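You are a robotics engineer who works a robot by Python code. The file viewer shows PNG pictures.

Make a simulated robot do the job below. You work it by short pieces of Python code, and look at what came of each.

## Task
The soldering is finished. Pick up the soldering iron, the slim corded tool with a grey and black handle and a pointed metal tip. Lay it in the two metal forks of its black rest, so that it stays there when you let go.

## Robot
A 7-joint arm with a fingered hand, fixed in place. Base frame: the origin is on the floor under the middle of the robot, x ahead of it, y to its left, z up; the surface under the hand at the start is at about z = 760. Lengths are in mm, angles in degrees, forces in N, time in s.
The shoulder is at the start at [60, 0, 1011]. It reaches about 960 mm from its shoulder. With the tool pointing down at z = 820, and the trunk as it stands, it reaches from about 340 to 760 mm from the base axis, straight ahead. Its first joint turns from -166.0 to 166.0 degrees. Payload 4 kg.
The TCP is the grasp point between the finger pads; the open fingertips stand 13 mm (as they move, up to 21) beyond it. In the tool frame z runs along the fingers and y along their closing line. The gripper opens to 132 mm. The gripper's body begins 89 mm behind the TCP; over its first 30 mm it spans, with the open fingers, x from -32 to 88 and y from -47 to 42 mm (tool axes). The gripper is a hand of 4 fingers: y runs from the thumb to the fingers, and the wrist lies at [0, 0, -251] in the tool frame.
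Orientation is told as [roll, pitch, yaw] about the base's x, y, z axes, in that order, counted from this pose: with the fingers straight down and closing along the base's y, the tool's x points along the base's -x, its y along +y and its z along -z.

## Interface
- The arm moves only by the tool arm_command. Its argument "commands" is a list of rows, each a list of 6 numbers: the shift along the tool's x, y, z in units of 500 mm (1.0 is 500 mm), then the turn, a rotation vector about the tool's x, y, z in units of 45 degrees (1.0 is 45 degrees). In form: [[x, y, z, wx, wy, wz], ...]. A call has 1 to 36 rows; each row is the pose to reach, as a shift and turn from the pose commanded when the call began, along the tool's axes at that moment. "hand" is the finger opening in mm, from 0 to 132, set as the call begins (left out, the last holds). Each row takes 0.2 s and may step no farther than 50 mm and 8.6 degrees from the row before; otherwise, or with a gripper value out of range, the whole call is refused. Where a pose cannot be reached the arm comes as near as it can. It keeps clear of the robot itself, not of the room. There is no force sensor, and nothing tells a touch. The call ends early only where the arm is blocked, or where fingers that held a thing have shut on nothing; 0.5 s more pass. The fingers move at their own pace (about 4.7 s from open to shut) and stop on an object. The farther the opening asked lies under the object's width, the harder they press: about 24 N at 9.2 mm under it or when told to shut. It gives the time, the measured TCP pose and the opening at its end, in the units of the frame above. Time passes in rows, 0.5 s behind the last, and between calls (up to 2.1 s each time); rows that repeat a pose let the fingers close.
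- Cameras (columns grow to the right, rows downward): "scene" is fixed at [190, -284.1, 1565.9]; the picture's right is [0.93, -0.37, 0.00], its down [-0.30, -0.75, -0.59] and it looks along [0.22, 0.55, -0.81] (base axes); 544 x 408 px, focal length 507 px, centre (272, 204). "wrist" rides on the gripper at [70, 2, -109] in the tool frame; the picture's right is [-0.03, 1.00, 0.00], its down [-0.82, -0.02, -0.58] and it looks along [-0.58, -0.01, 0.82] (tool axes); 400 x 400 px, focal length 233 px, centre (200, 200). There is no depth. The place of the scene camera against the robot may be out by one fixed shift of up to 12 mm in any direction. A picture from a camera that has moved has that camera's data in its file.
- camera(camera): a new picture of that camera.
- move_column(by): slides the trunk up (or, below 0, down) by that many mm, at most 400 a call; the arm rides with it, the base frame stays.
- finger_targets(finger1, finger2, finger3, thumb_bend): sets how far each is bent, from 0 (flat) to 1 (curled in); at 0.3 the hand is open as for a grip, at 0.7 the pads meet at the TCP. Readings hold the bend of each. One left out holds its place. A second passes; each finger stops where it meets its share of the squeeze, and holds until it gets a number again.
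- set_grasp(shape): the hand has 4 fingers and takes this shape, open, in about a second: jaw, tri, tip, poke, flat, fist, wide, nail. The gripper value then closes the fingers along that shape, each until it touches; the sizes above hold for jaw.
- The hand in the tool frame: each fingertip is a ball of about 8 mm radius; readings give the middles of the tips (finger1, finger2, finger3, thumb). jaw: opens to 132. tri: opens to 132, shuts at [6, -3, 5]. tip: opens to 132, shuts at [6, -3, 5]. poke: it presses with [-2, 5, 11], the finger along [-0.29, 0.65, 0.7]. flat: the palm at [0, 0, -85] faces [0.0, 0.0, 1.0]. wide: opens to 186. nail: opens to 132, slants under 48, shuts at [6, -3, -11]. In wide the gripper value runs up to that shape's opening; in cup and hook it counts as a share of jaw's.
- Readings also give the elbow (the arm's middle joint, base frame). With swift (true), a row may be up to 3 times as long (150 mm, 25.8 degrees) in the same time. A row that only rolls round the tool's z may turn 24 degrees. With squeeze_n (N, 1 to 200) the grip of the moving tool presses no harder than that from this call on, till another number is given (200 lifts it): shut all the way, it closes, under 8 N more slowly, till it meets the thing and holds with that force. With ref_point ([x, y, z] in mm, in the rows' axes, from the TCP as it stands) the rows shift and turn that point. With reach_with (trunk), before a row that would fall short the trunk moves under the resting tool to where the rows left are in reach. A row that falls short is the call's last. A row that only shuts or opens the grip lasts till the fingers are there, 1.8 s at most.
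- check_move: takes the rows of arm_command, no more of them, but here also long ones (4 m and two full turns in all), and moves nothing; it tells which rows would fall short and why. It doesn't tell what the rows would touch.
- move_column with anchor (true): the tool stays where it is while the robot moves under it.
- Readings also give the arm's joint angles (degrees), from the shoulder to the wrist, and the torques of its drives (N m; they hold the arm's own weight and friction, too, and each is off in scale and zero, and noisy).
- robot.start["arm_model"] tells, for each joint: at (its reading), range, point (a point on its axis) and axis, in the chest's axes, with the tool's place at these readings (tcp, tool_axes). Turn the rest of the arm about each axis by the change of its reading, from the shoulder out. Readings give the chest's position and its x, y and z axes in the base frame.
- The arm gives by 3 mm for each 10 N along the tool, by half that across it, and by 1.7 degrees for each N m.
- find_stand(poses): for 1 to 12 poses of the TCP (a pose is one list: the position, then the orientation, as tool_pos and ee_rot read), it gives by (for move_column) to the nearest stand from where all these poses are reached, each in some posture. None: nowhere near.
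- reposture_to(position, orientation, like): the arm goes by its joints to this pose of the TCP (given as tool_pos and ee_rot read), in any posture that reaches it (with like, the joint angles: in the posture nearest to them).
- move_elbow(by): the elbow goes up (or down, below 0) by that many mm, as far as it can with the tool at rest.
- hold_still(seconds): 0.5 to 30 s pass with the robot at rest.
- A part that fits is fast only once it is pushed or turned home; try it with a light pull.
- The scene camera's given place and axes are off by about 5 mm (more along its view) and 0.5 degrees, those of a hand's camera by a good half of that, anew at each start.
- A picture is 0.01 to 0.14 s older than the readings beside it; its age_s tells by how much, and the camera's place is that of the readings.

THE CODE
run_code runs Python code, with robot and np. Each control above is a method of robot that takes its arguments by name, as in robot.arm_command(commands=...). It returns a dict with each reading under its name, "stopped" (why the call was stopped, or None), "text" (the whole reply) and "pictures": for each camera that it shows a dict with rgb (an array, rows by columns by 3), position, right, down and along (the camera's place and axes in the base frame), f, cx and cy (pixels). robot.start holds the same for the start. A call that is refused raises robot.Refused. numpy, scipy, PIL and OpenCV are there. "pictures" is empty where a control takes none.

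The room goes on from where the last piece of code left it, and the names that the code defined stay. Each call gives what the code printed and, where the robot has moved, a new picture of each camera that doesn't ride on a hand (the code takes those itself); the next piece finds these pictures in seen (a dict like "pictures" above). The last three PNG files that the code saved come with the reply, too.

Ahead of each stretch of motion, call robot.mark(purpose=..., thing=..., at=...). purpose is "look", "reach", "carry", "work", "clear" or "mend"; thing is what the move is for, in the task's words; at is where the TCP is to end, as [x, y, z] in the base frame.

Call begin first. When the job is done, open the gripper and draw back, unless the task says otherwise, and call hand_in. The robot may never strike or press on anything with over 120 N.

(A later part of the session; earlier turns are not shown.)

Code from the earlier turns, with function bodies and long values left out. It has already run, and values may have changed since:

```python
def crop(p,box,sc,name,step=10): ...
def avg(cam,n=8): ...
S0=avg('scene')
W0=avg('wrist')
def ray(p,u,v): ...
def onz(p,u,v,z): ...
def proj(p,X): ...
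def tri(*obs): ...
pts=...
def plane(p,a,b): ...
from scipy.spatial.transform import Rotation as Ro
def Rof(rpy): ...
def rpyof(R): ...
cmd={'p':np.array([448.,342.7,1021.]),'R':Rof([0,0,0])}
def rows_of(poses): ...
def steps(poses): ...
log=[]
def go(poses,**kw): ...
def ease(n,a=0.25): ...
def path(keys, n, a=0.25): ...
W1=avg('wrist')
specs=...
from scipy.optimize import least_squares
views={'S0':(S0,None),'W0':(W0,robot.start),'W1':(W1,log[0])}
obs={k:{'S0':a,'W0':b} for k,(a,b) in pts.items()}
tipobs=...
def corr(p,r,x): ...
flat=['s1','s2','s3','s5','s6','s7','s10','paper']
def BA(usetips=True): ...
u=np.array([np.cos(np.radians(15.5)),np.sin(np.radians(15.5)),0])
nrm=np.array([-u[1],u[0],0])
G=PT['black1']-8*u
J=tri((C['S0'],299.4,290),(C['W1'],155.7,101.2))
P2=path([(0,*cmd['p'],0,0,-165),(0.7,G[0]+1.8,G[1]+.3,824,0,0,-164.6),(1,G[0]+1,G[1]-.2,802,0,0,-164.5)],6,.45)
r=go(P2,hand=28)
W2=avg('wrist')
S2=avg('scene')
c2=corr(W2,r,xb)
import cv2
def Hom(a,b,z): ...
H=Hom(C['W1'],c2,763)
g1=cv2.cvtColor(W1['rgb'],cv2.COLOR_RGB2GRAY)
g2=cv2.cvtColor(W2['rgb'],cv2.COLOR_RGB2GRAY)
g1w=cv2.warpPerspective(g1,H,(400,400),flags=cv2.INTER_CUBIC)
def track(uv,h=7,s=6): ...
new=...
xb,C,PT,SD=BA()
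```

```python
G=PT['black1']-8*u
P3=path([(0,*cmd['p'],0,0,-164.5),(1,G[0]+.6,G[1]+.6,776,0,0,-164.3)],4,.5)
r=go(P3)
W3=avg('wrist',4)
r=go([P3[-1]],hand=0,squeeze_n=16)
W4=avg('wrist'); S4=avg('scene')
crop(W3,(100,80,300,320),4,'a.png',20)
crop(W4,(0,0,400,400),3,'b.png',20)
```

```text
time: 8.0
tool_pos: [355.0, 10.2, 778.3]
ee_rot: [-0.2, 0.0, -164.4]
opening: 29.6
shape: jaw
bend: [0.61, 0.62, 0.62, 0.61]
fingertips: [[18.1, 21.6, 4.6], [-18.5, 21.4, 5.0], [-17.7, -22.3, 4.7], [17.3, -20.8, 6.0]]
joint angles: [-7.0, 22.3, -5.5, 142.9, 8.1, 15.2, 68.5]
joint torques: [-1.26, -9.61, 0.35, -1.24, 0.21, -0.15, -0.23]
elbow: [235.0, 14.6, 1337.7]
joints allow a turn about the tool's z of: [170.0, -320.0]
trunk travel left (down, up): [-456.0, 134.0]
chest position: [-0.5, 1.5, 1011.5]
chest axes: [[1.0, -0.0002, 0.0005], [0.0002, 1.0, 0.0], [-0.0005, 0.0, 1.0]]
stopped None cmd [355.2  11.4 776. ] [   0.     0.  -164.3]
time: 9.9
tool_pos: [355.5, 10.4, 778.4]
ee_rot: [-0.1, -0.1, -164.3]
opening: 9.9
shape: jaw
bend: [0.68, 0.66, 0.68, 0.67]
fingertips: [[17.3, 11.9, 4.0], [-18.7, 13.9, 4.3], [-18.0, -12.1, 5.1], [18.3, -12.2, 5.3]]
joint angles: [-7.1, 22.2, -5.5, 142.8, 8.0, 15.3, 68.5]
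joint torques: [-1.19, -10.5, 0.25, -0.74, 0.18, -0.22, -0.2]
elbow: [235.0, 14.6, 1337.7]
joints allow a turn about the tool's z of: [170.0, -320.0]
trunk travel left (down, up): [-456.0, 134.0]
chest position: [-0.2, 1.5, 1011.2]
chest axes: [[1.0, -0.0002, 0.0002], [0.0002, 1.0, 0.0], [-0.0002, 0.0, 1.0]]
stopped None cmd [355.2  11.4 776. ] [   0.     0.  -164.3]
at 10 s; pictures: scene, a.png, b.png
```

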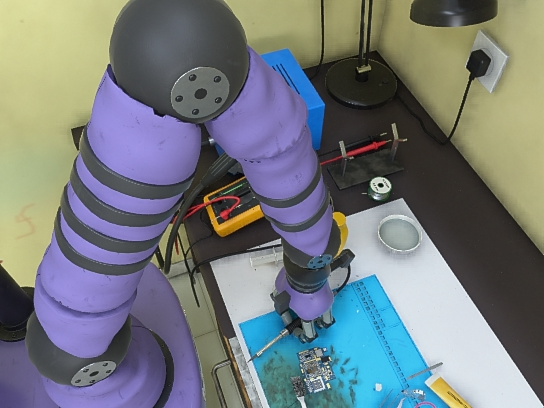

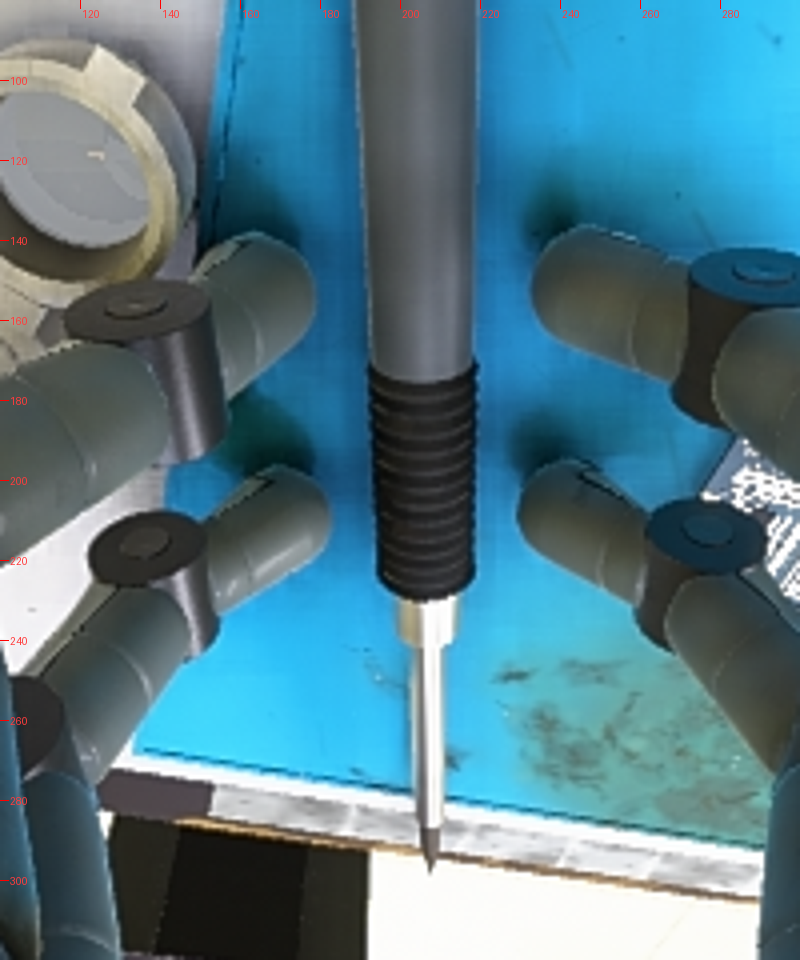

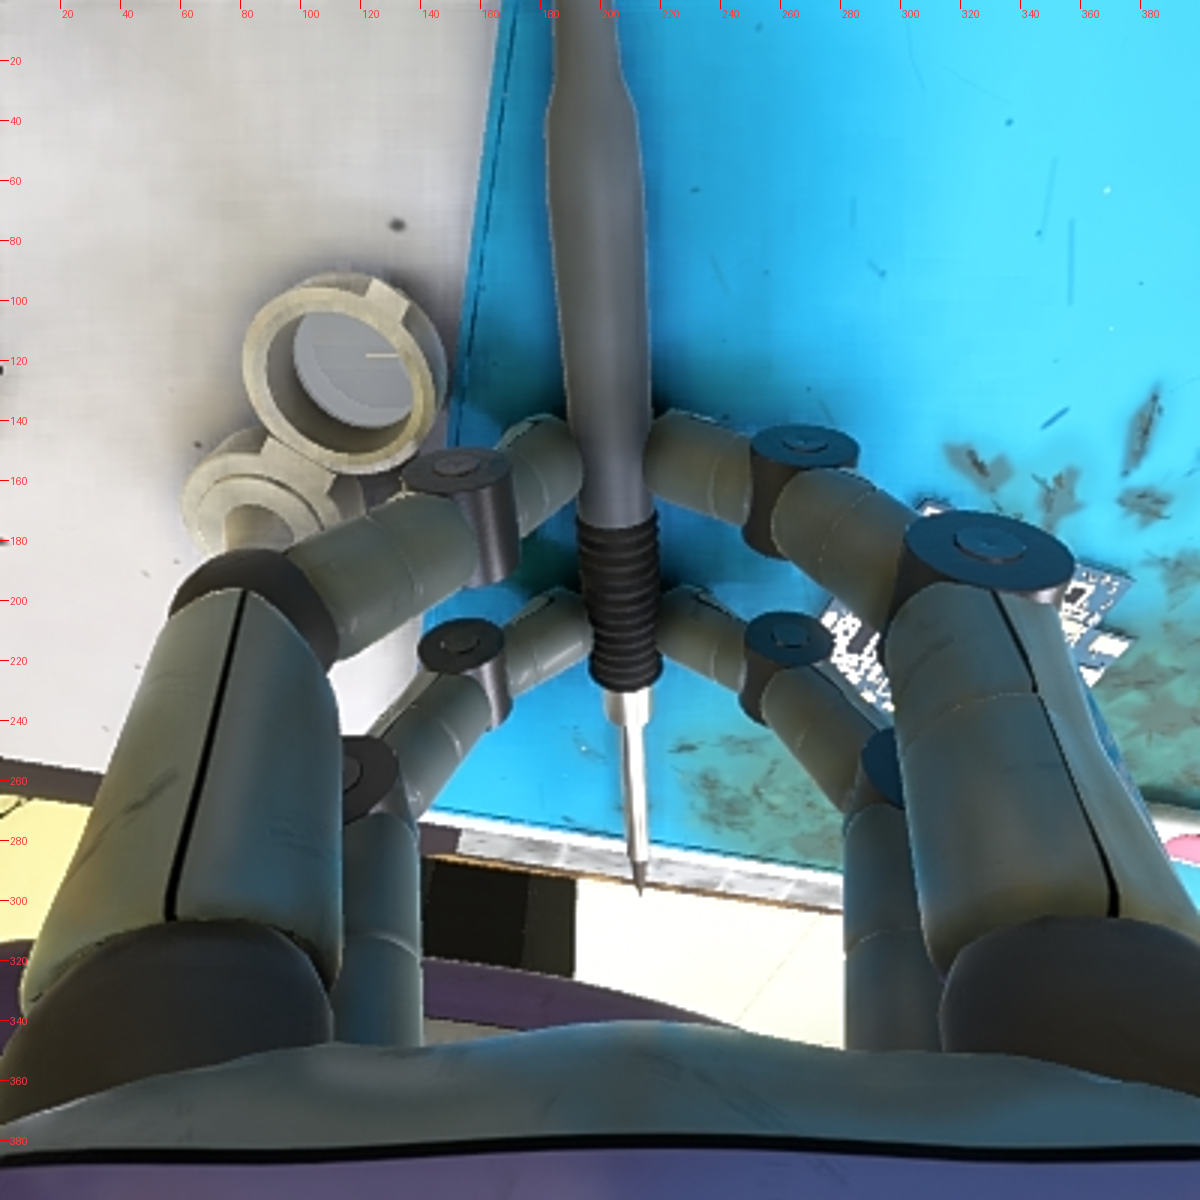

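```python
def key(s,E,roll,yaw):
    R=Rof([roll,0,yaw]); return (s,*(np.array(E,float)-R@[82,0,5]),roll,0,yaw)
print('bottle',onz(C['S0'],330.3,260,765),onz(C['S0'],337.3,218.5,895))
P4=path([(0,*cmd['p'],0,0,-164.3),key(.25,(438,34,793),0,-164),key(.62,(470,41,815),0,-154),key(1,(503,57,828),0,-138)],8,.35)
print(steps(P4),[p.round() for p,R in P4])
robot.mark(purpose='carry',thing='soldering iron',at=[608,272,837])
r=go(P4)
W5=avg('wrist'); S5=avg('scene')
crop(W5,(0,0,400,400),3,'a.png',20)
crop(S5,(160,160,440,400),5,'b.png',20)
```

```text
bottle [452.42199959 100.49577557 765.        ] [453.34316728 102.88989647 895.        ]
(np.float64(21.471469545225677), np.float64(6.465051945038605)) [array([355.,  11., 781.]), array([357.,  11., 792.]), array([364.,  11., 804.]), array([382.,   7., 814.]), array([402.,   5., 822.]), array([421.,   3., 828.]), array([436.,   2., 832.]), array([442.,   2., 833.])]
time: 11.8
tool_pos: [441.1, 3.5, 832.9]
ee_rot: [0.0, 0.0, -138.0]
opening: 9.9
shape: jaw
bend: [0.68, 0.66, 0.68, 0.67]
fingertips: [[17.3, 11.9, 4.0], [-18.7, 13.9, 4.3], [-18.0, -12.1, 5.1], [18.3, -12.2, 5.3]]
joint angles: [-2.0, 21.6, -1.8, 125.5, 1.3, 32.9, 47.1]
joint torques: [-1.29, -15.29, -0.01, -3.67, 0.2, -0.29, -0.16]
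elbow: [232.2, 5.8, 1339.6]
joints allow a turn about the tool's z of: [180.0, -280.0]
trunk travel left (down, up): [-456.0, 134.0]
chest position: [0.0, 1.5, 1011.2]
chest axes: [[1.0, -0.0002, -0.0001], [0.0002, 1.0, 0.0], [0.0001, 0.0, 1.0]]
stopped None cmd [442.1   2.1 833. ] [   0.    0. -138.]
at 12 s; pictures: scene, a.png, b.png
```

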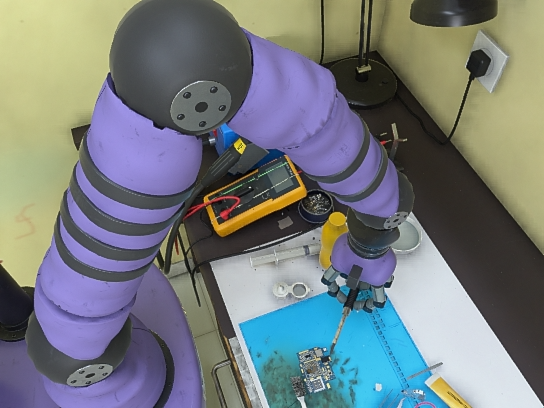

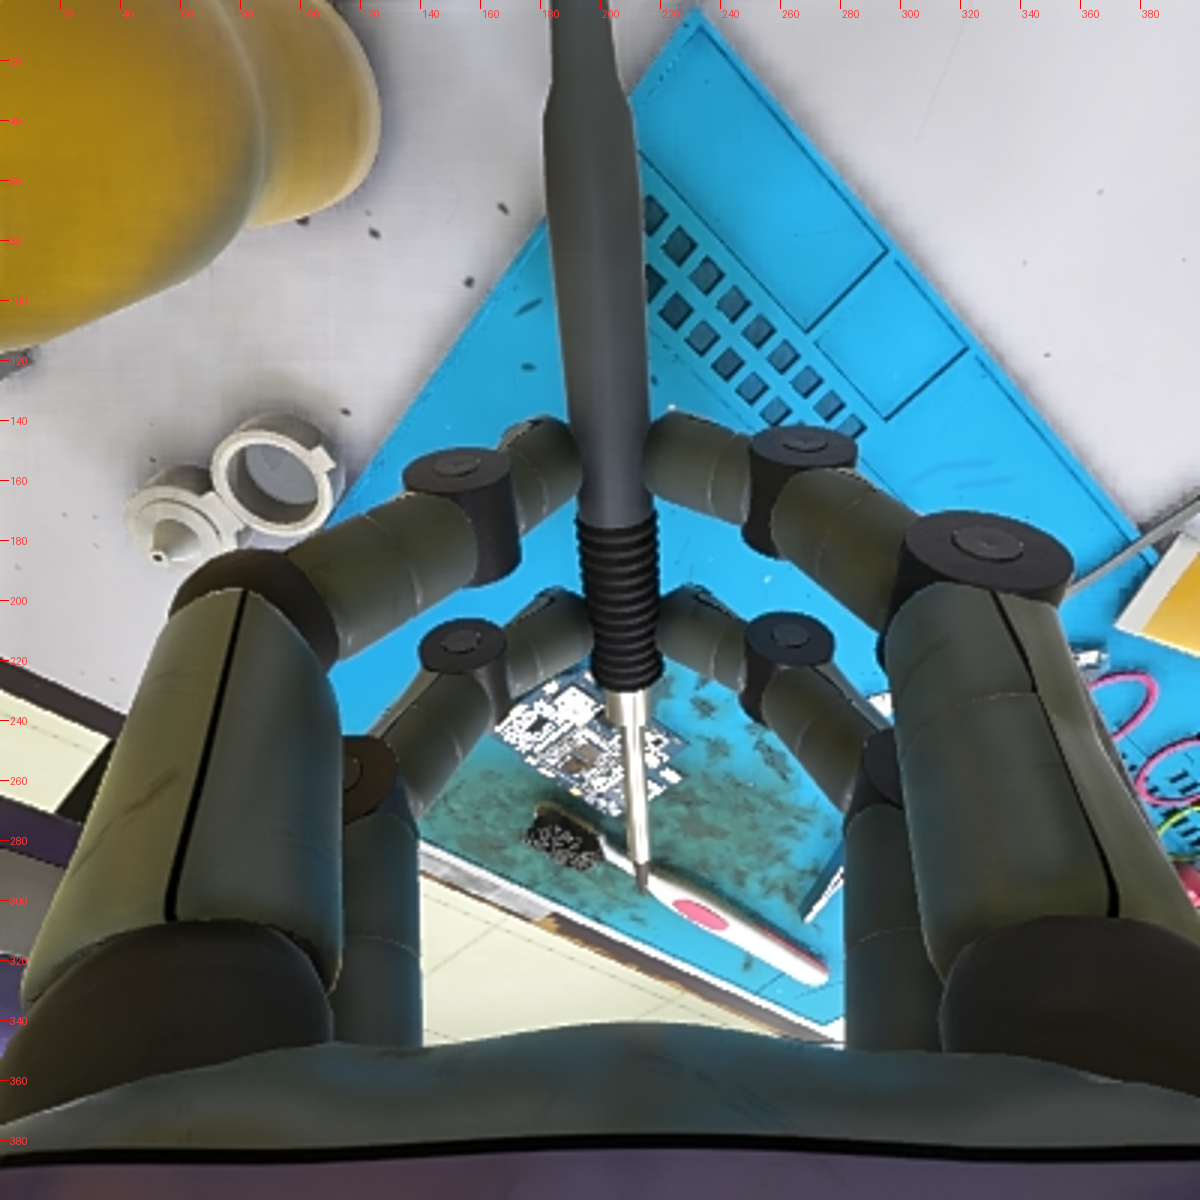

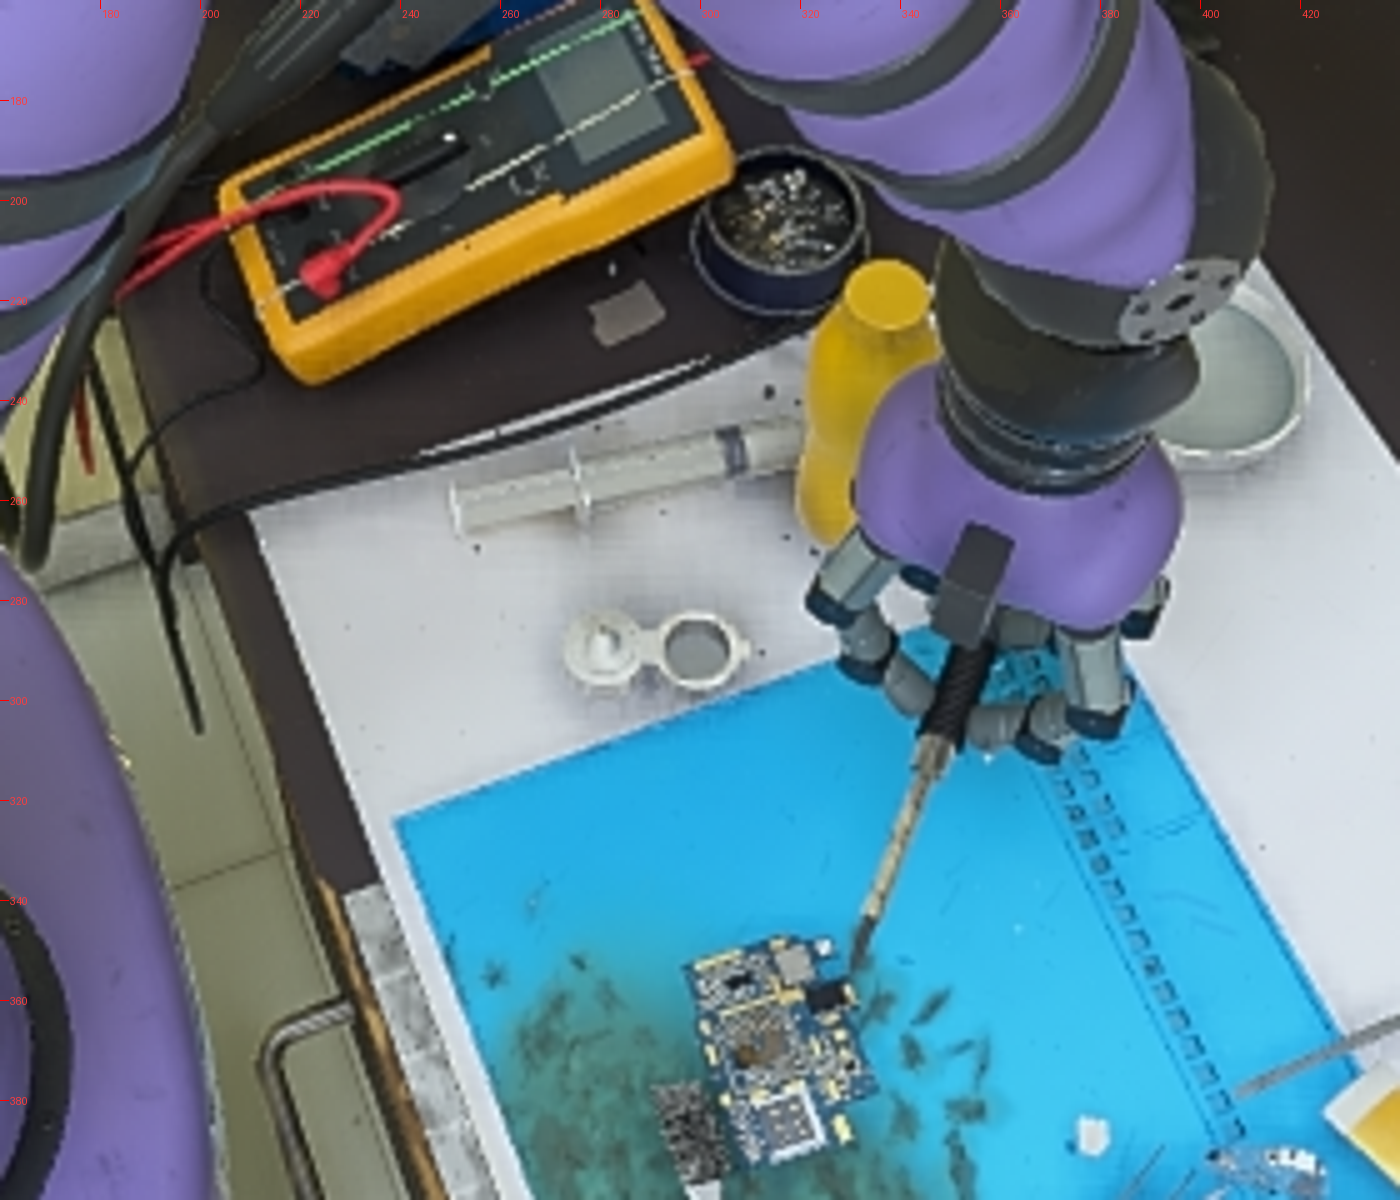

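```python
def toolcam(p,r):
    c=corr(p,r,xb); R=Rof(r['ee_rot']); q=dict(c)
    q['position']=R.T@(c['position']-r['tool_pos'])
    for k in('right','down','along'): q[k]=R.T@c[k]
    return q
T5=toolcam(W5,log[-1])
for k,uv in {'tip':(214,298),'black0':(208.7,224),'black1':(205.3,171),'shoulder':(196.3,40)}.items(): print(k,onz(T5,*uv,5.5).round(1))
X,_=tri((corr(W5,log[-1],xb),214,298),(C['S0'],331.3,355.5)); print(Rof(log[-1]['ee_rot']).T@(X-log[-1]['tool_pos']),_)
P5=path([(0,*cmd['p'],0,0,-138),key(.25,(533,108,865),3,-103),key(.5,(533,165,890),14,-68),key(.75,(527,222,892),26,-33),key(1,(525,271,875),30,2)],21,.22)
print(steps(P5))
sph=[((x,y,z),rad) for x in(-18,18) for (y,z,rad) in [(14,5,9),(-14,5,9),(35,-10,13),(-35,-10,13),(55,-38,15),(-55,-38,15),(35,-90,18),(-35,-90,18)]]+[((70,2,-115),25),((-60,0,-130),25),((0,0,-130),45),((0,0,-190),40),((0,0,-251),50),((-113,5,5),3),((82,0,5),5)]
o,d=ray(C['S0'],453.5,14)
for p,R in P5:
    Q=np.array([p+R@np.array(c,float) for c,_ in sph]); rad=np.array([q for _,q in sph])
    db=np.hypot(np.maximum(0,np.hypot(Q[:,0]-453,Q[:,1]-102)-22),np.maximum(0,Q[:,2]-897))-rad
    dl=[(np.linalg.norm(Q-(o+d*dep/(d@S0['along'])),axis=1)-rad-dep*.083).min().round() for dep in(650,700,750,800,850)]
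    print(p.round(),rpyof(R).round(),db.min().round(),dl)
print(robot.check_move(commands=rows_of(P5))['text'])
```

```text
tip [-111.7    7.     5.5]
black0 [-29.3   3.1   5.5]
black1 [8.6 1.6 5.5]
shoulder [66.8 -1.   5.5]
[-113.23518421    7.84621292    6.5       ] [0.8, 0.8]
(np.float64(21.93412219546853), np.float64(8.525337890113871))
[445.   3. 835.] [   0.    0. -137.] 20.0 [np.float64(150.0), np.float64(180.0), np.float64(217.0), np.float64(250.0), np.float64(278.0)]
[454.   4. 839.] [   0.    0. -133.] 17.0 [np.float64(141.0), np.float64(172.0), np.float64(209.0), np.float64(241.0), np.float64(269.0)]
[468.   7. 846.] [   0.    0. -127.] 14.0 [np.float64(128.0), np.float64(159.0), np.float64(196.0), np.float64(228.0), np.float64(257.0)]
[484.  13. 854.] [   1.    0. -120.] 10.0 [np.float64(112.0), np.float64(144.0), np.float64(182.0), np.float64(213.0), np.float64(242.0)]
[499.  20. 862.] [   2.   -0. -112.] 8.0 [np.float64(96.0), np.float64(128.0), np.float64(167.0), np.float64(199.0), np.float64(228.0)]
[513.  27. 869.] [   3.    0. -104.] 9.0 [np.float64(82.0), np.float64(115.0), np.float64(155.0), np.float64(187.0), np.float64(216.0)]
[526.  37. 877.] [  4.   0. -96.] 11.0 [np.float64(70.0), np.float64(104.0), np.float64(144.0), np.float64(177.0), np.float64(207.0)]
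[538.  50. 884.] [  7.   0. -88.] 13.0 [np.float64(60.0), np.float64(95.0), np.float64(136.0), np.float64(169.0), np.float64(200.0)]
[548.  65. 890.] [ 10.   0. -80.] 16.0 [np.float64(54.0), np.float64(89.0), np.float64(131.0), np.float64(164.0), np.float64(195.0)]
[558.  81. 894.] [ 13.   0. -72.] 18.0 [np.float64(50.0), np.float64(85.0), np.float64(127.0), np.float64(162.0), np.float64(189.0)]
[567.  97. 895.] [ 15.   0. -64.] 21.0 [np.float64(47.0), np.float64(82.0), np.float64(123.0), np.float64(151.0), np.float64(172.0)]
[576. 116. 896.] [ 18.   0. -56.] 26.0 [np.float64(45.0), np.float64(78.0), np.float64(118.0), np.float64(140.0), np.float64(157.0)]
[583. 136. 896.] [ 22.   0. -48.] 35.0 [np.float64(41.0), np.float64(73.0), np.float64(109.0), np.float64(130.0), np.float64(144.0)]
[590. 157. 896.] [ 24.   0. -40.] 46.0 [np.float64(35.0), np.float64(65.0), np.float64(99.0), np.float64(116.0), np.float64(128.0)]
[595. 177. 896.] [ 26.   0. -32.] 60.0 [np.float64(26.0), np.float64(53.0), np.float64(88.0), np.float64(102.0), np.float64(113.0)]
[599. 198. 895.] [ 27.  -0. -24.] 74.0 [np.float64(14.0), np.float64(38.0), np.float64(73.0), np.float64(89.0), np.float64(101.0)]
[602. 220. 892.] [ 29.   0. -16.] 91.0 [np.float64(4.0), np.float64(22.0), np.float64(56.0), np.float64(80.0), np.float64(94.0)]
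[605. 240. 887.] [29.  0. -9.] 108.0 [np.float64(-3.0), np.float64(6.0), np.float64(36.0), np.float64(63.0), np.float64(82.0)]
[606. 257. 883.] [30.  0. -3.] 114.0 [np.float64(-6.0), np.float64(-7.0), np.float64(18.0), np.float64(51.0), np.float64(64.0)]
[607. 268. 880.] [30.  0.  1.] 118.0 [np.float64(-6.0), np.float64(-15.0), np.float64(6.0), np.float64(44.0), np.float64(53.0)]
[607. 271. 879.] [30.  0.  2.] 120.0 [np.float64(-6.0), np.float64(-18.0), np.float64(2.0), np.float64(39.0), np.float64(50.0)]
every row is in reach
fingertips at the last pose, as now bent (base frame): [[588.0, 283.0, 881.0], [624.0, 286.0, 882.0], [625.0, 264.0, 869.0], [589.0, 263.0, 869.0]]
at 12 s; pictures: scene
```

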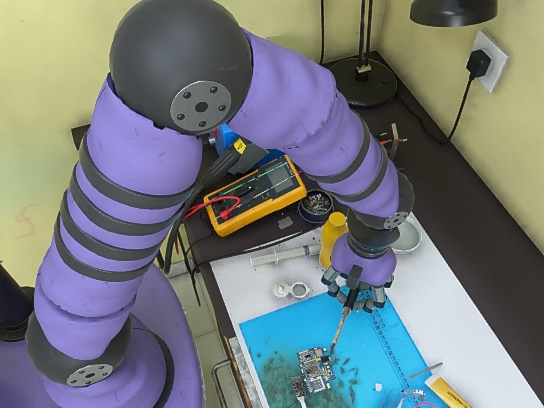

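```python
P5=path([(0,*cmd['p'],0,0,-138),key(.25,(550,104,868),4,-104),key(.5,(545,160,890),17,-70),key(.75,(530,218,888),31,-36),key(1,(526,270,872),35,-2.3)],21,.22)
print(steps(P5))
mb=[];ml=[]
for p,R in P5:
    Q=np.array([p+R@np.array(c,float) for c,_ in sph])
    mb.append((np.hypot(np.maximum(0,np.hypot(Q[:,0]-453,Q[:,1]-102)-22),np.maximum(0,Q[:,2]-897))-rad).min())
    ml.append([(np.linalg.norm(Q-(o+d*dep/(d@S0['along'])),axis=1)-rad-dep*.083).min() for dep in(700,750,800,850)])
print(min(mb),np.min(ml,0))
t=robot.check_move(commands=rows_of(P5))['text']; print(t)
assert 'every row is in reach' in t and min(mb)>15
r=go(P5)
W6=avg('wrist'); S6=avg('scene')
crop(W6,(0,0,400,400),3,'a.png',20)
crop(S6,(200,0,544,300),4,'b.png',20)
```

```text
(np.float64(22.026487654574296), np.float64(8.550795873964903))
10.959018072074002 [11.64215127 31.64110391 61.75547822 71.34670592]
every row is in reach
fingertips at the last pose, as now bent (base frame): [[590.0, 277.0, 879.0], [626.0, 277.0, 880.0], [625.0, 256.0, 865.0], [589.0, 257.0, 865.0]]
Traceback (most recent call last):
  File "code15", line 11, in <module>
    assert 'every row is in reach' in t and min(mb)>15
           ^^^^^^^^^^^^^^^^^^^^^^^^^^^^^^^^^^^^^^^^^^^
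AssertionError
at 12 s; pictures: scene
```

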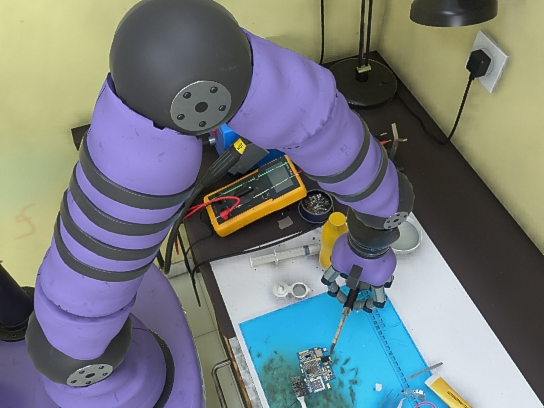

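```python
P5=path([(0,*cmd['p'],0,0,-138),(.12,497,0,853,1,0,-124),(.27,543,22,876,5,0,-101),key(.5,(547,158,890),17,-70),key(.75,(530,218,888),31,-36),key(1,(526,270,872),35,-2.3)],22,.22)
print(steps(P5))
mb=[];ml=[]
for p,R in P5:
    Q=np.array([p+R@np.array(c,float) for c,_ in sph])
    mb.append((np.hypot(np.maximum(0,np.hypot(Q[:,0]-453,Q[:,1]-102)-22),np.maximum(0,Q[:,2]-897))-rad).min())
    ml.append([(np.linalg.norm(Q-(o+d*dep/(d@S0['along'])),axis=1)-rad-dep*.083).min() for dep in(700,750,800,850)])
print(np.round(mb),np.min(ml,0))
t=robot.check_move(commands=rows_of(P5))['text']; print(t)
assert 'every row is in reach' in t and min(mb)>15
r=go(P5)
W6=avg('wrist'); S6=avg('scene')
crop(W6,(0,0,400,400),3,'a.png',20)
crop(S6,(200,0,544,300),4,'b.png',20)
```

```text
(np.float64(21.623057236999102), np.float64(8.820154849386382))
[ 20.  17.  16.  20.  24.  26.  28.  29.  29.  28.  28.  28.  31.  38.
  47.  59.  72.  86.  95. 100. 104. 106.] [11.64215127 31.64110391 61.75547822 71.34670592]
every row is in reach
fingertips at the last pose, as now bent (base frame): [[590.0, 277.0, 879.0], [626.0, 277.0, 880.0], [625.0, 256.0, 865.0], [589.0, 257.0, 865.0]]
Traceback (most recent call last):
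  File "code16", line 12, in <module>
    r=go(P5)
  File "code6", line 15, in go
    r=robot.arm_command(commands=[[float(x) for x in q] for q in rows_of(poses)],**kw)
Refused: row 6 steps farther than a row can; nothing moved
at 12 s; pictures: scene
```

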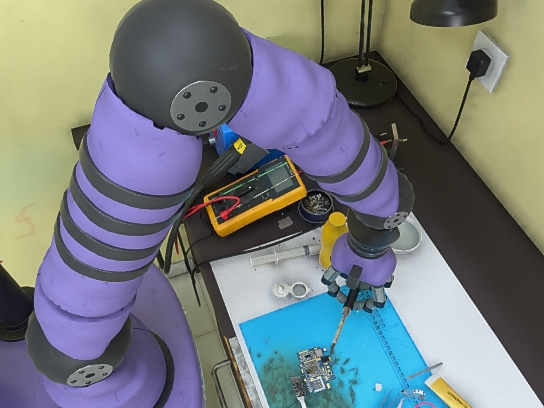

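```python
P5=path([(0,*cmd['p'],0,0,-138),(.12,497,0,853,1,0,-124),(.27,543,22,876,5,0,-101),key(.5,(547,158,890),17,-70),key(.75,(530,218,888),31,-36),key(1,(526,270,872),35,-2.3)],24,.22)
print(steps(P5))
r=go(P5)
W6=avg('wrist'); S6=avg('scene')
crop(W6,(0,0,400,400),3,'a.png',20)
crop(S6,(200,0,544,300),4,'b.png',20)
```

```text
(np.float64(19.973650932545045), np.float64(8.019126622782588))
time: 17.1
tool_pos: [608.2, 263.6, 875.8]
ee_rot: [34.9, -0.2, -2.3]
opening: 9.6
shape: jaw
bend: [0.68, 0.67, 0.68, 0.67]
fingertips: [[17.3, 11.9, 4.0], [-18.7, 13.9, 4.3], [-18.0, -12.1, 5.1], [18.3, -12.2, 5.3]]
joint angles: [19.7, 54.3, 53.9, 87.3, -11.8, 41.8, -65.2]
joint torques: [-1.17, -21.63, 5.95, -3.53, 0.6, -0.41, -0.15]
elbow: [366.6, -77.7, 1208.6]
joints allow a turn about the tool's z of: [280.0, -140.0]
trunk travel left (down, up): [-456.0, 134.0]
chest position: [1.5, -0.7, 1010.7]
chest axes: [[1.0, -0.0002, -0.0002], [0.0002, 1.0, 0.0001], [0.0002, -0.0001, 1.0]]
stopped None cmd [607.8 263.8 876.1] [35.   0.  -2.3]
at 17 s; pictures: scene, a.png, b.png
```

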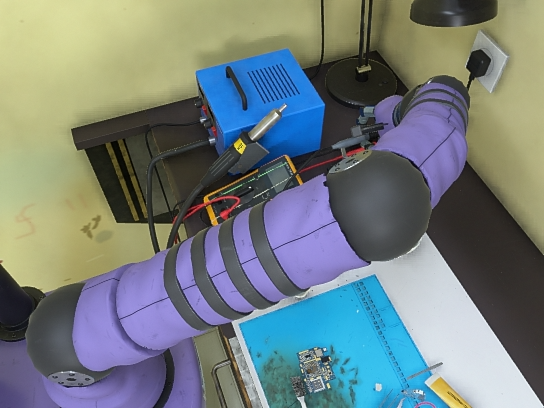

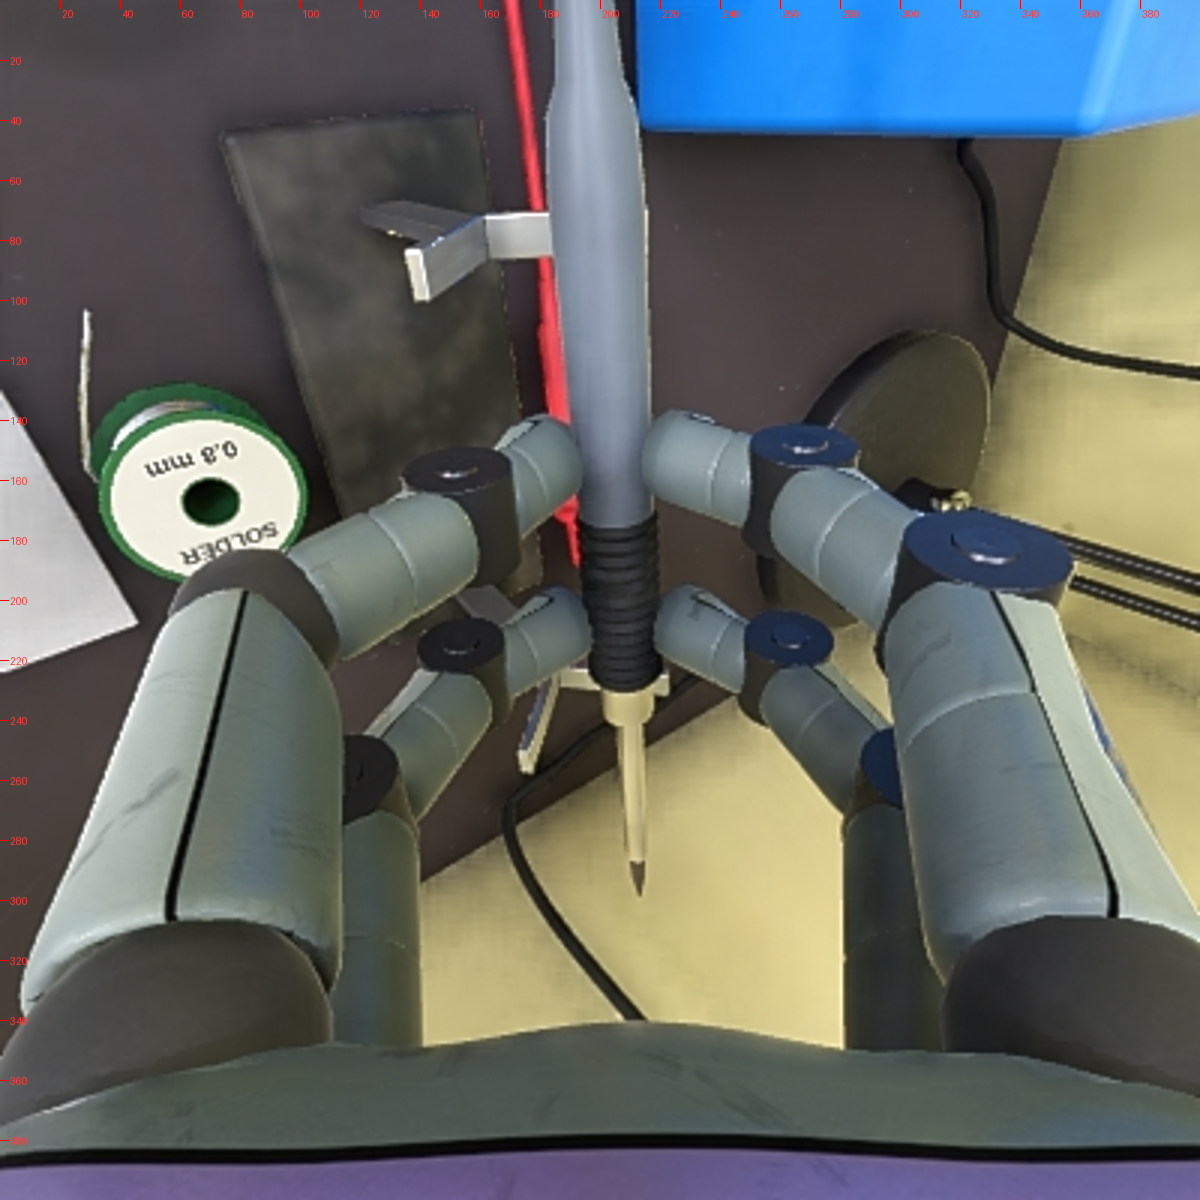

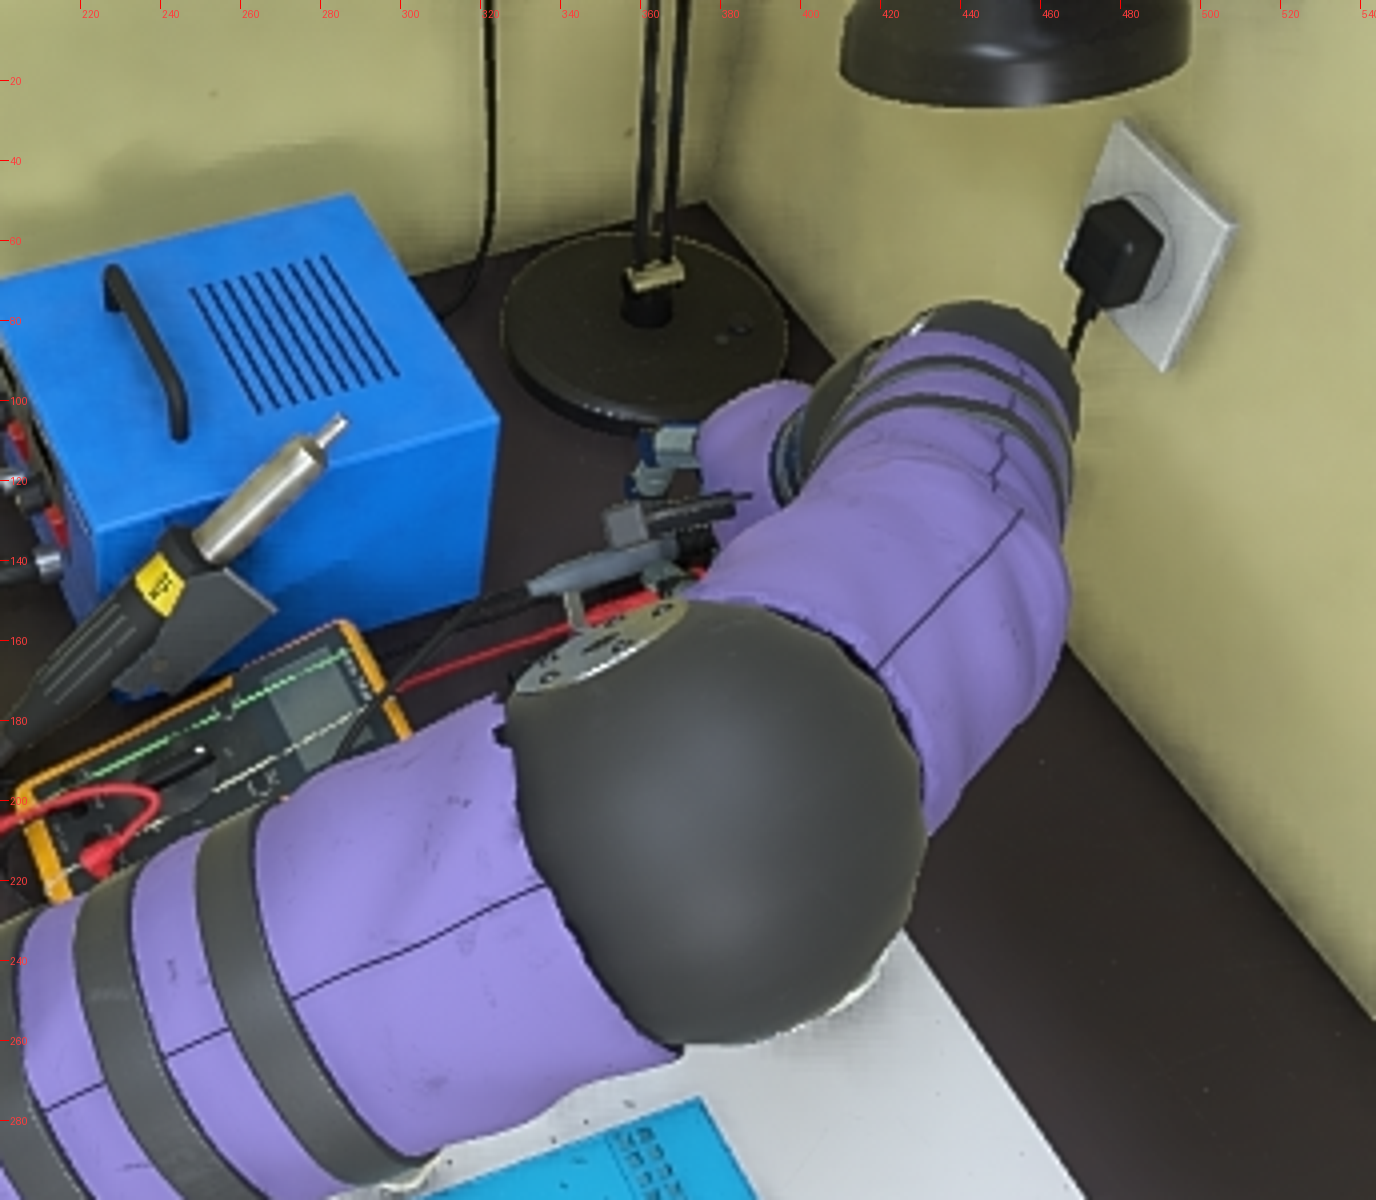

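```python
r6=log[-1]; c6=corr(W6,r6,xb)
for k in PT: 
    q=proj(c6,PT[k])
    if (q>0).all() and (q<400).all(): print(k,q.round(1))
crop(W6,(60,25,230,115),8,'a.png')
crop(W6,(140,185,250,305),10,'b.png')
crop(W6,(0,120,120,230),8,'c.png')
```

```text
nearV [158.7  77.5]
farV [183.8 224.9]
near+y [210.3  76.5]
near-y [135.9  90.2]
far+y [219.2 227.2]
far-y [171.5 253.3]
base near -y [71.1 42.5]
base near +y [155.7  35.7]
base far -y [127.  214.7]
spool [ 66.9 166.2]
paper [ 43.5 207.4]
red tip [193.6 198.8]
black tip [208.1 192.1]
lampbtn [282.7 198.6]
at 17 s; pictures: a.png, b.png, c.png
```

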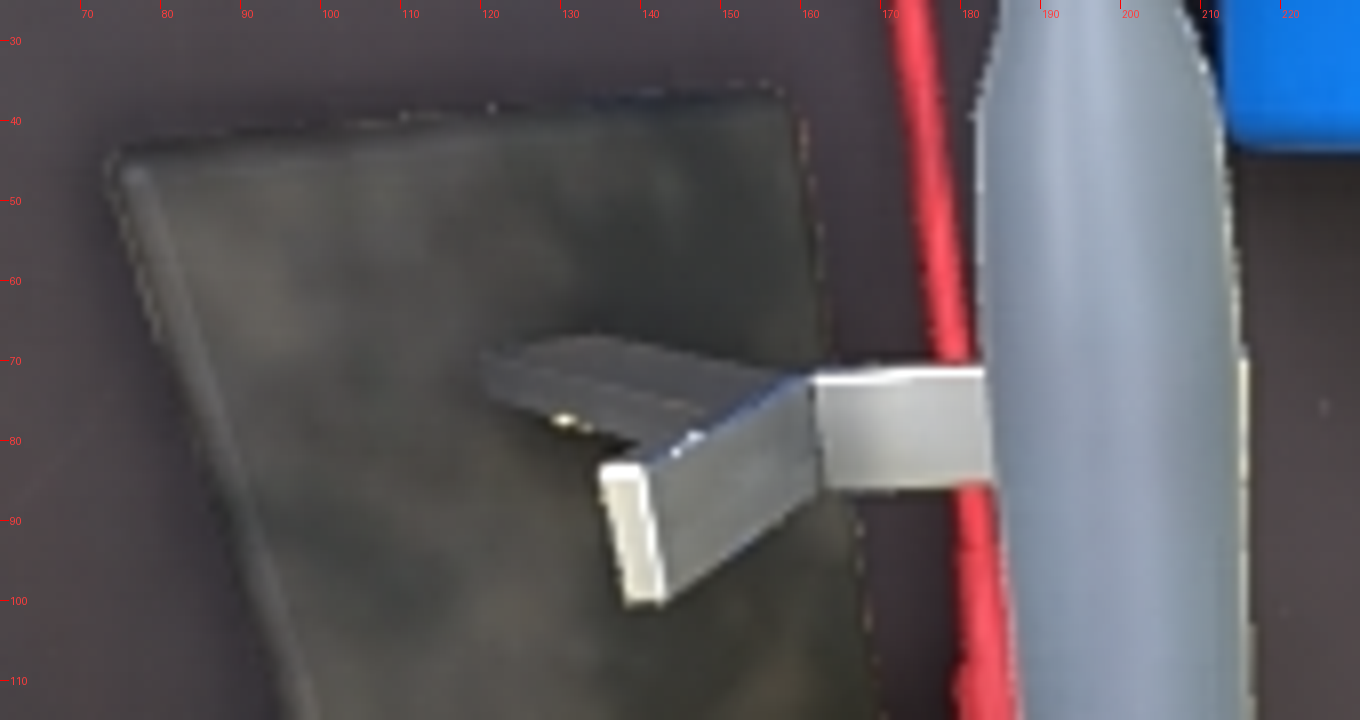

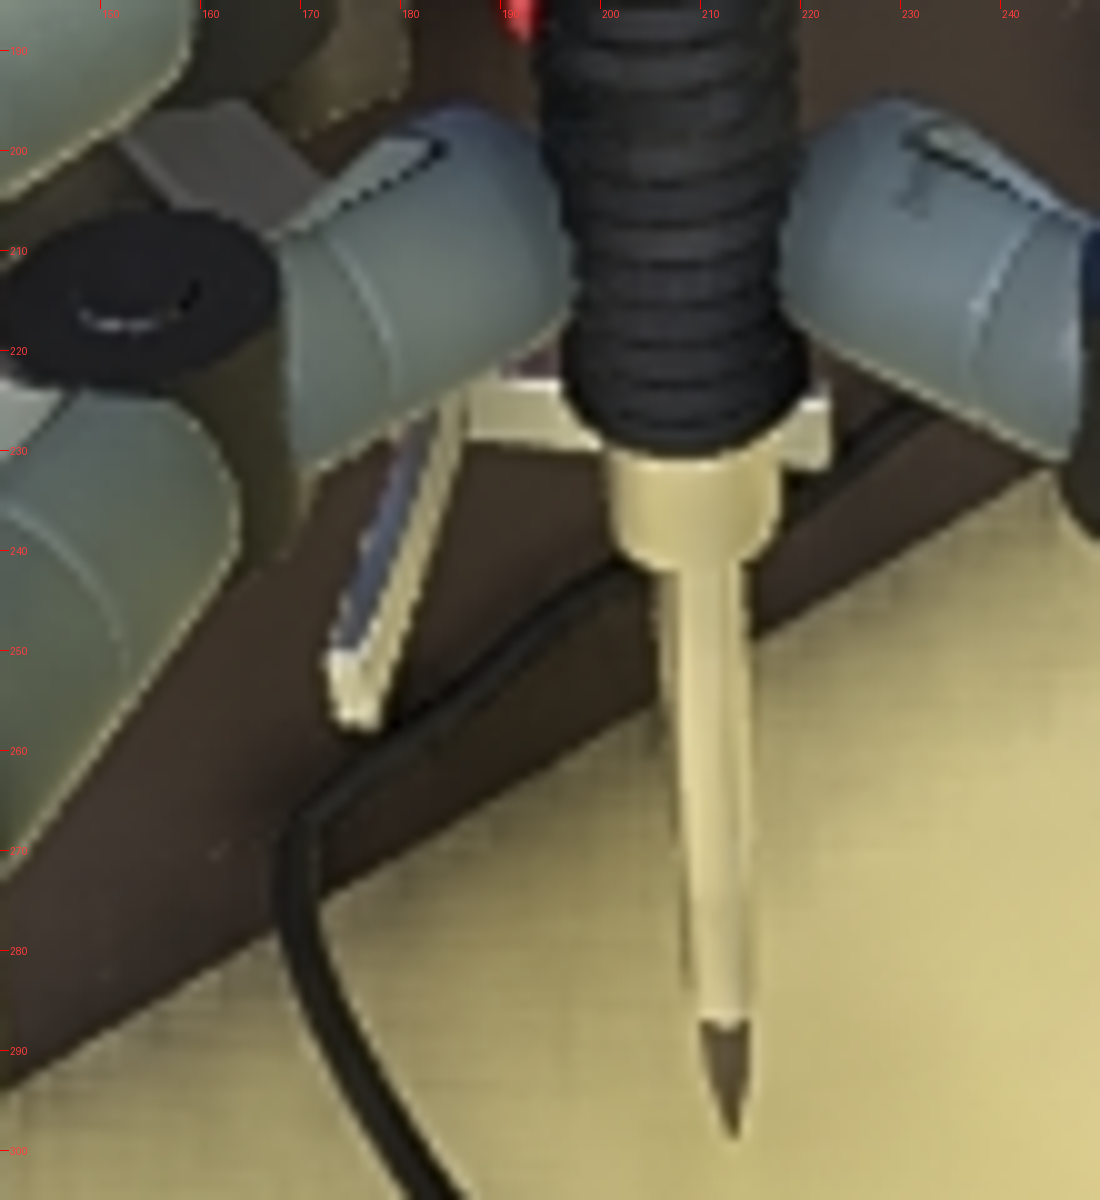

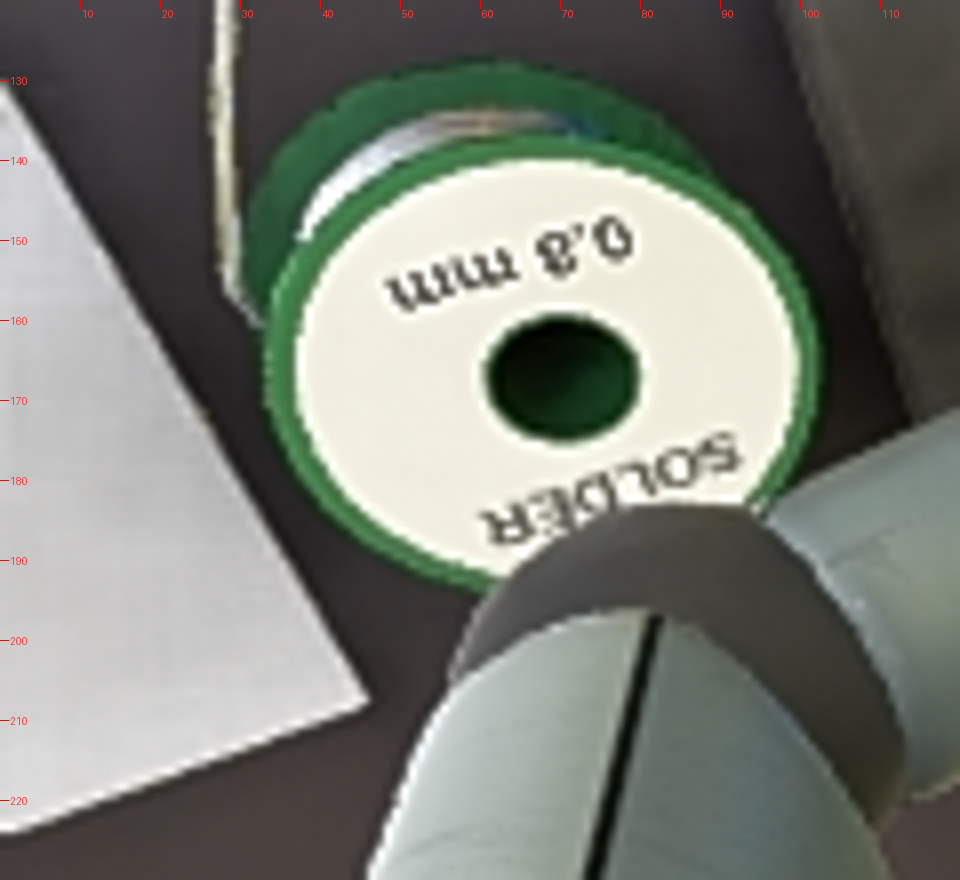

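```python
views['W6']=(W6,r6)
for k,uv in {'nearV':(162.2,79.2),'farV':(186.5,225.8),'near-y':(138.8,92),'far+y':(222.3,228.3),'base near -y':(75.8,45.5),'base near +y':(158.5,38),'spool':(70.3,167.2),'paper':(46.3,207.6)}.items(): obs[k]['W6']=uv
xb,C,PT,SD=BA()
for k in ['nearV','farV','near-y','near+y','far-y','far+y','paper','black1']: print(k,PT[k].round(1),SD[k].round(1))
T6=toolcam(W6,r6)
I={k:onz(T6,*uv,z) for k,(uv,z) in {'tip':((213.5,299),5.5),'black0':((208.7,224),5.5),'black1':((205.5,171),5.5),'shoulder':((197.2,40),5.5)}.items()}
print(I)
R6=Rof(r6['ee_rot'])
for k in I: print(k,(r6['tool_pos']+R6@I[k]).round(1),proj(C['S0'],r6['tool_pos']+R6@I[k]).round(1))
# apparent widths for depth
print('len tip-black1',np.linalg.norm(PT['tip']-PT['black1']),np.linalg.norm(I['tip']-I['black1']),'black',np.linalg.norm(PT['black0']-PT['black1']),np.linalg.norm(I['black0']-I['black1']))
E=I['black1']+(I['shoulder']-I['tip'])/np.linalg.norm(I['shoulder']-I['tip'])*74
print(proj(C['S0'],r6['tool_pos']+R6@E))
crop(S6,(280,100,400,200),10,'a.png')
```

```text
cost 15.76157176661712 x [ -5.71 -10.7    8.31   0.1    0.07   0.31  -0.28  -1.68   0.3    0.24
  -0.35   0.1 ] sd [3.83 4.02 4.57 0.28 0.25 0.16 0.66 0.64 0.68 0.2  0.19 0.16]
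nearV [560.  273.3 825.1] [0.6 0.8 1.5]
farV [674.5 273.2 831.8] [1.5 1.  1.6]
near-y [560.1 249.8 845.5] [0.6 0.7 1.5]
near+y [560.7 296.6 844.8] [1.2 0.9 1.8]
far-y [675.3 249.3 851.9] [1.5 1.  1.8]
far+y [676.2 296.8 851.9] [1.4 1.  1.4]
paper [650.4 180.  762.4] [1.  0.8 1.6]
black1 [363.   13.3 775. ] [0.8 0.6 1.9]
{'tip': array([-117.47118515,    7.25660398,    5.5       ]), 'black0': array([-30.99673563,   3.74021771,   5.5       ]), 'black1': array([8.02079698, 2.25974794, 5.5       ]), 'shoulder': array([67.88636393, -0.16938302,  5.5       ])}
tip [725.9 268.  875.9] [425.3 117.8]
black0 [639.4 268.6 873.5] [385.8 130.2]
black1 [600.4 268.9 872.6] [367.6 135.9]
shoulder [540.5 269.3 871. ] [339.1 144.8]
len tip-black1 122.12666064110421 125.5914254596687 black 38.720890933110276 39.045609754689124
[332.23927788 146.90127125]
at 17 s; pictures: a.png
```

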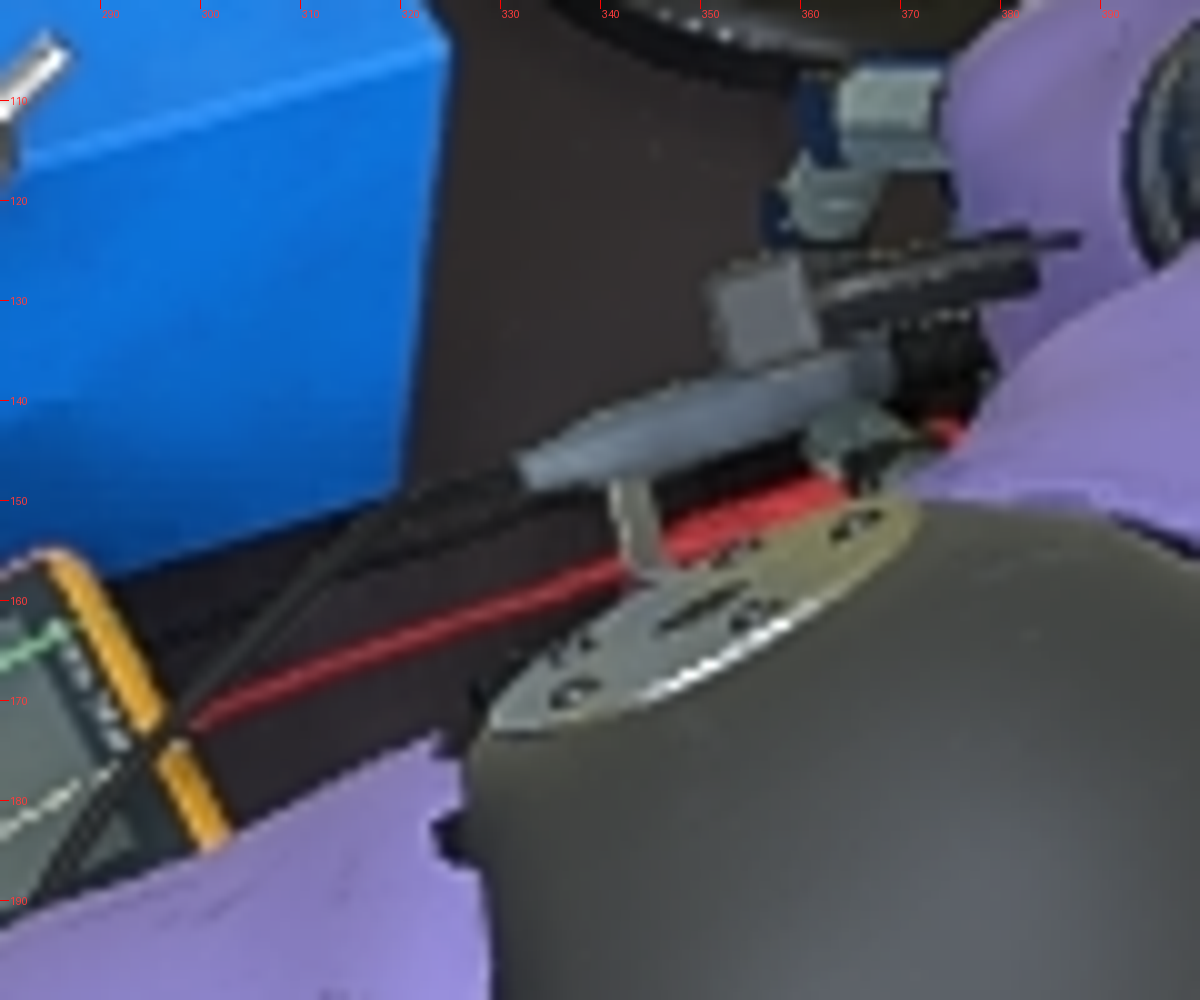

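```python
It=onz(T6,213.5,299,3.6); Is=onz(T6,197.2,40,5.8)
a=(It-Is)/np.linalg.norm(It-Is)
A=PT['nearV']+[0,0,9.0]; B=PT['farV']+[0,0,3.7]; b=(B-A)/np.linalg.norm(B-A)
cur=R6@a; ax=np.cross(cur,b); dR=Ro.from_rotvec(ax).as_matrix()
Rt=dR@R6; pt=A-Rt@(Is+a*17)
print(pt,rpyof(Rt))
pc=pt+(cmd['p']-r6['tool_pos']); Rc=dR@cmd['R']
e=rpyof(Rc)
P6=path([(0,*cmd['p'],*rpyof(cmd['R'])),(.55,pc[0],pc[1],pc[2]+14,*e),(1,*pc,*e)],7,.45)
print(steps(P6))
robot.mark(purpose='carry',thing='soldering iron',at=[float(x) for x in pc.round()])
r=go(P6)
W7=avg('wrist'); S7=avg('scene')
crop(W7,(0,0,400,400),3,'a.png',20)
crop(W7,(150,220,280,320),9,'b.png')
crop(S7,(260,100,400,220),8,'c.png')
c7=corr(W7,r,xb); print([proj(c7,x).round(1) for x in (PT['nearV'],A,PT['farV'],B)])
```

```text
[610.82987844 268.32347777 837.32787228] [34.84531902  1.16714416 -1.52413018]
(np.float64(9.017987681318802), np.float64(0.5929832021143899))
time: 18.5
tool_pos: [610.3, 266.8, 838.9]
ee_rot: [35.2, 1.4, -1.7]
opening: 9.8
shape: jaw
bend: [0.68, 0.66, 0.68, 0.67]
fingertips: [[17.3, 11.9, 4.0], [-18.7, 13.9, 4.3], [-18.0, -12.1, 5.1], [18.3, -12.2, 5.3]]
joint angles: [18.0, 58.8, 52.2, 85.5, -12.8, 40.9, -66.5]
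joint torques: [-1.34, -19.76, 4.76, -2.91, 0.06, -0.07, -0.27]
elbow: [379.7, -73.8, 1182.7]
joints allow a turn about the tool's z of: [290.0, -140.0]
trunk travel left (down, up): [-456.0, 134.0]
chest position: [1.3, -0.7, 1010.8]
chest axes: [[1.0, -0.0002, 0.0], [0.0002, 1.0, 0.0001], [0.0, -0.0001, 1.0]]
stopped None cmd [610.4 268.6 837.6] [34.9  1.4 -1.5]
[array([190. ,  85.4]), array([200.7,  87.5]), array([208.5, 255.1]), array([211.5, 258.2])]
at 19 s; pictures: scene, a.png, b.png, c.png
```

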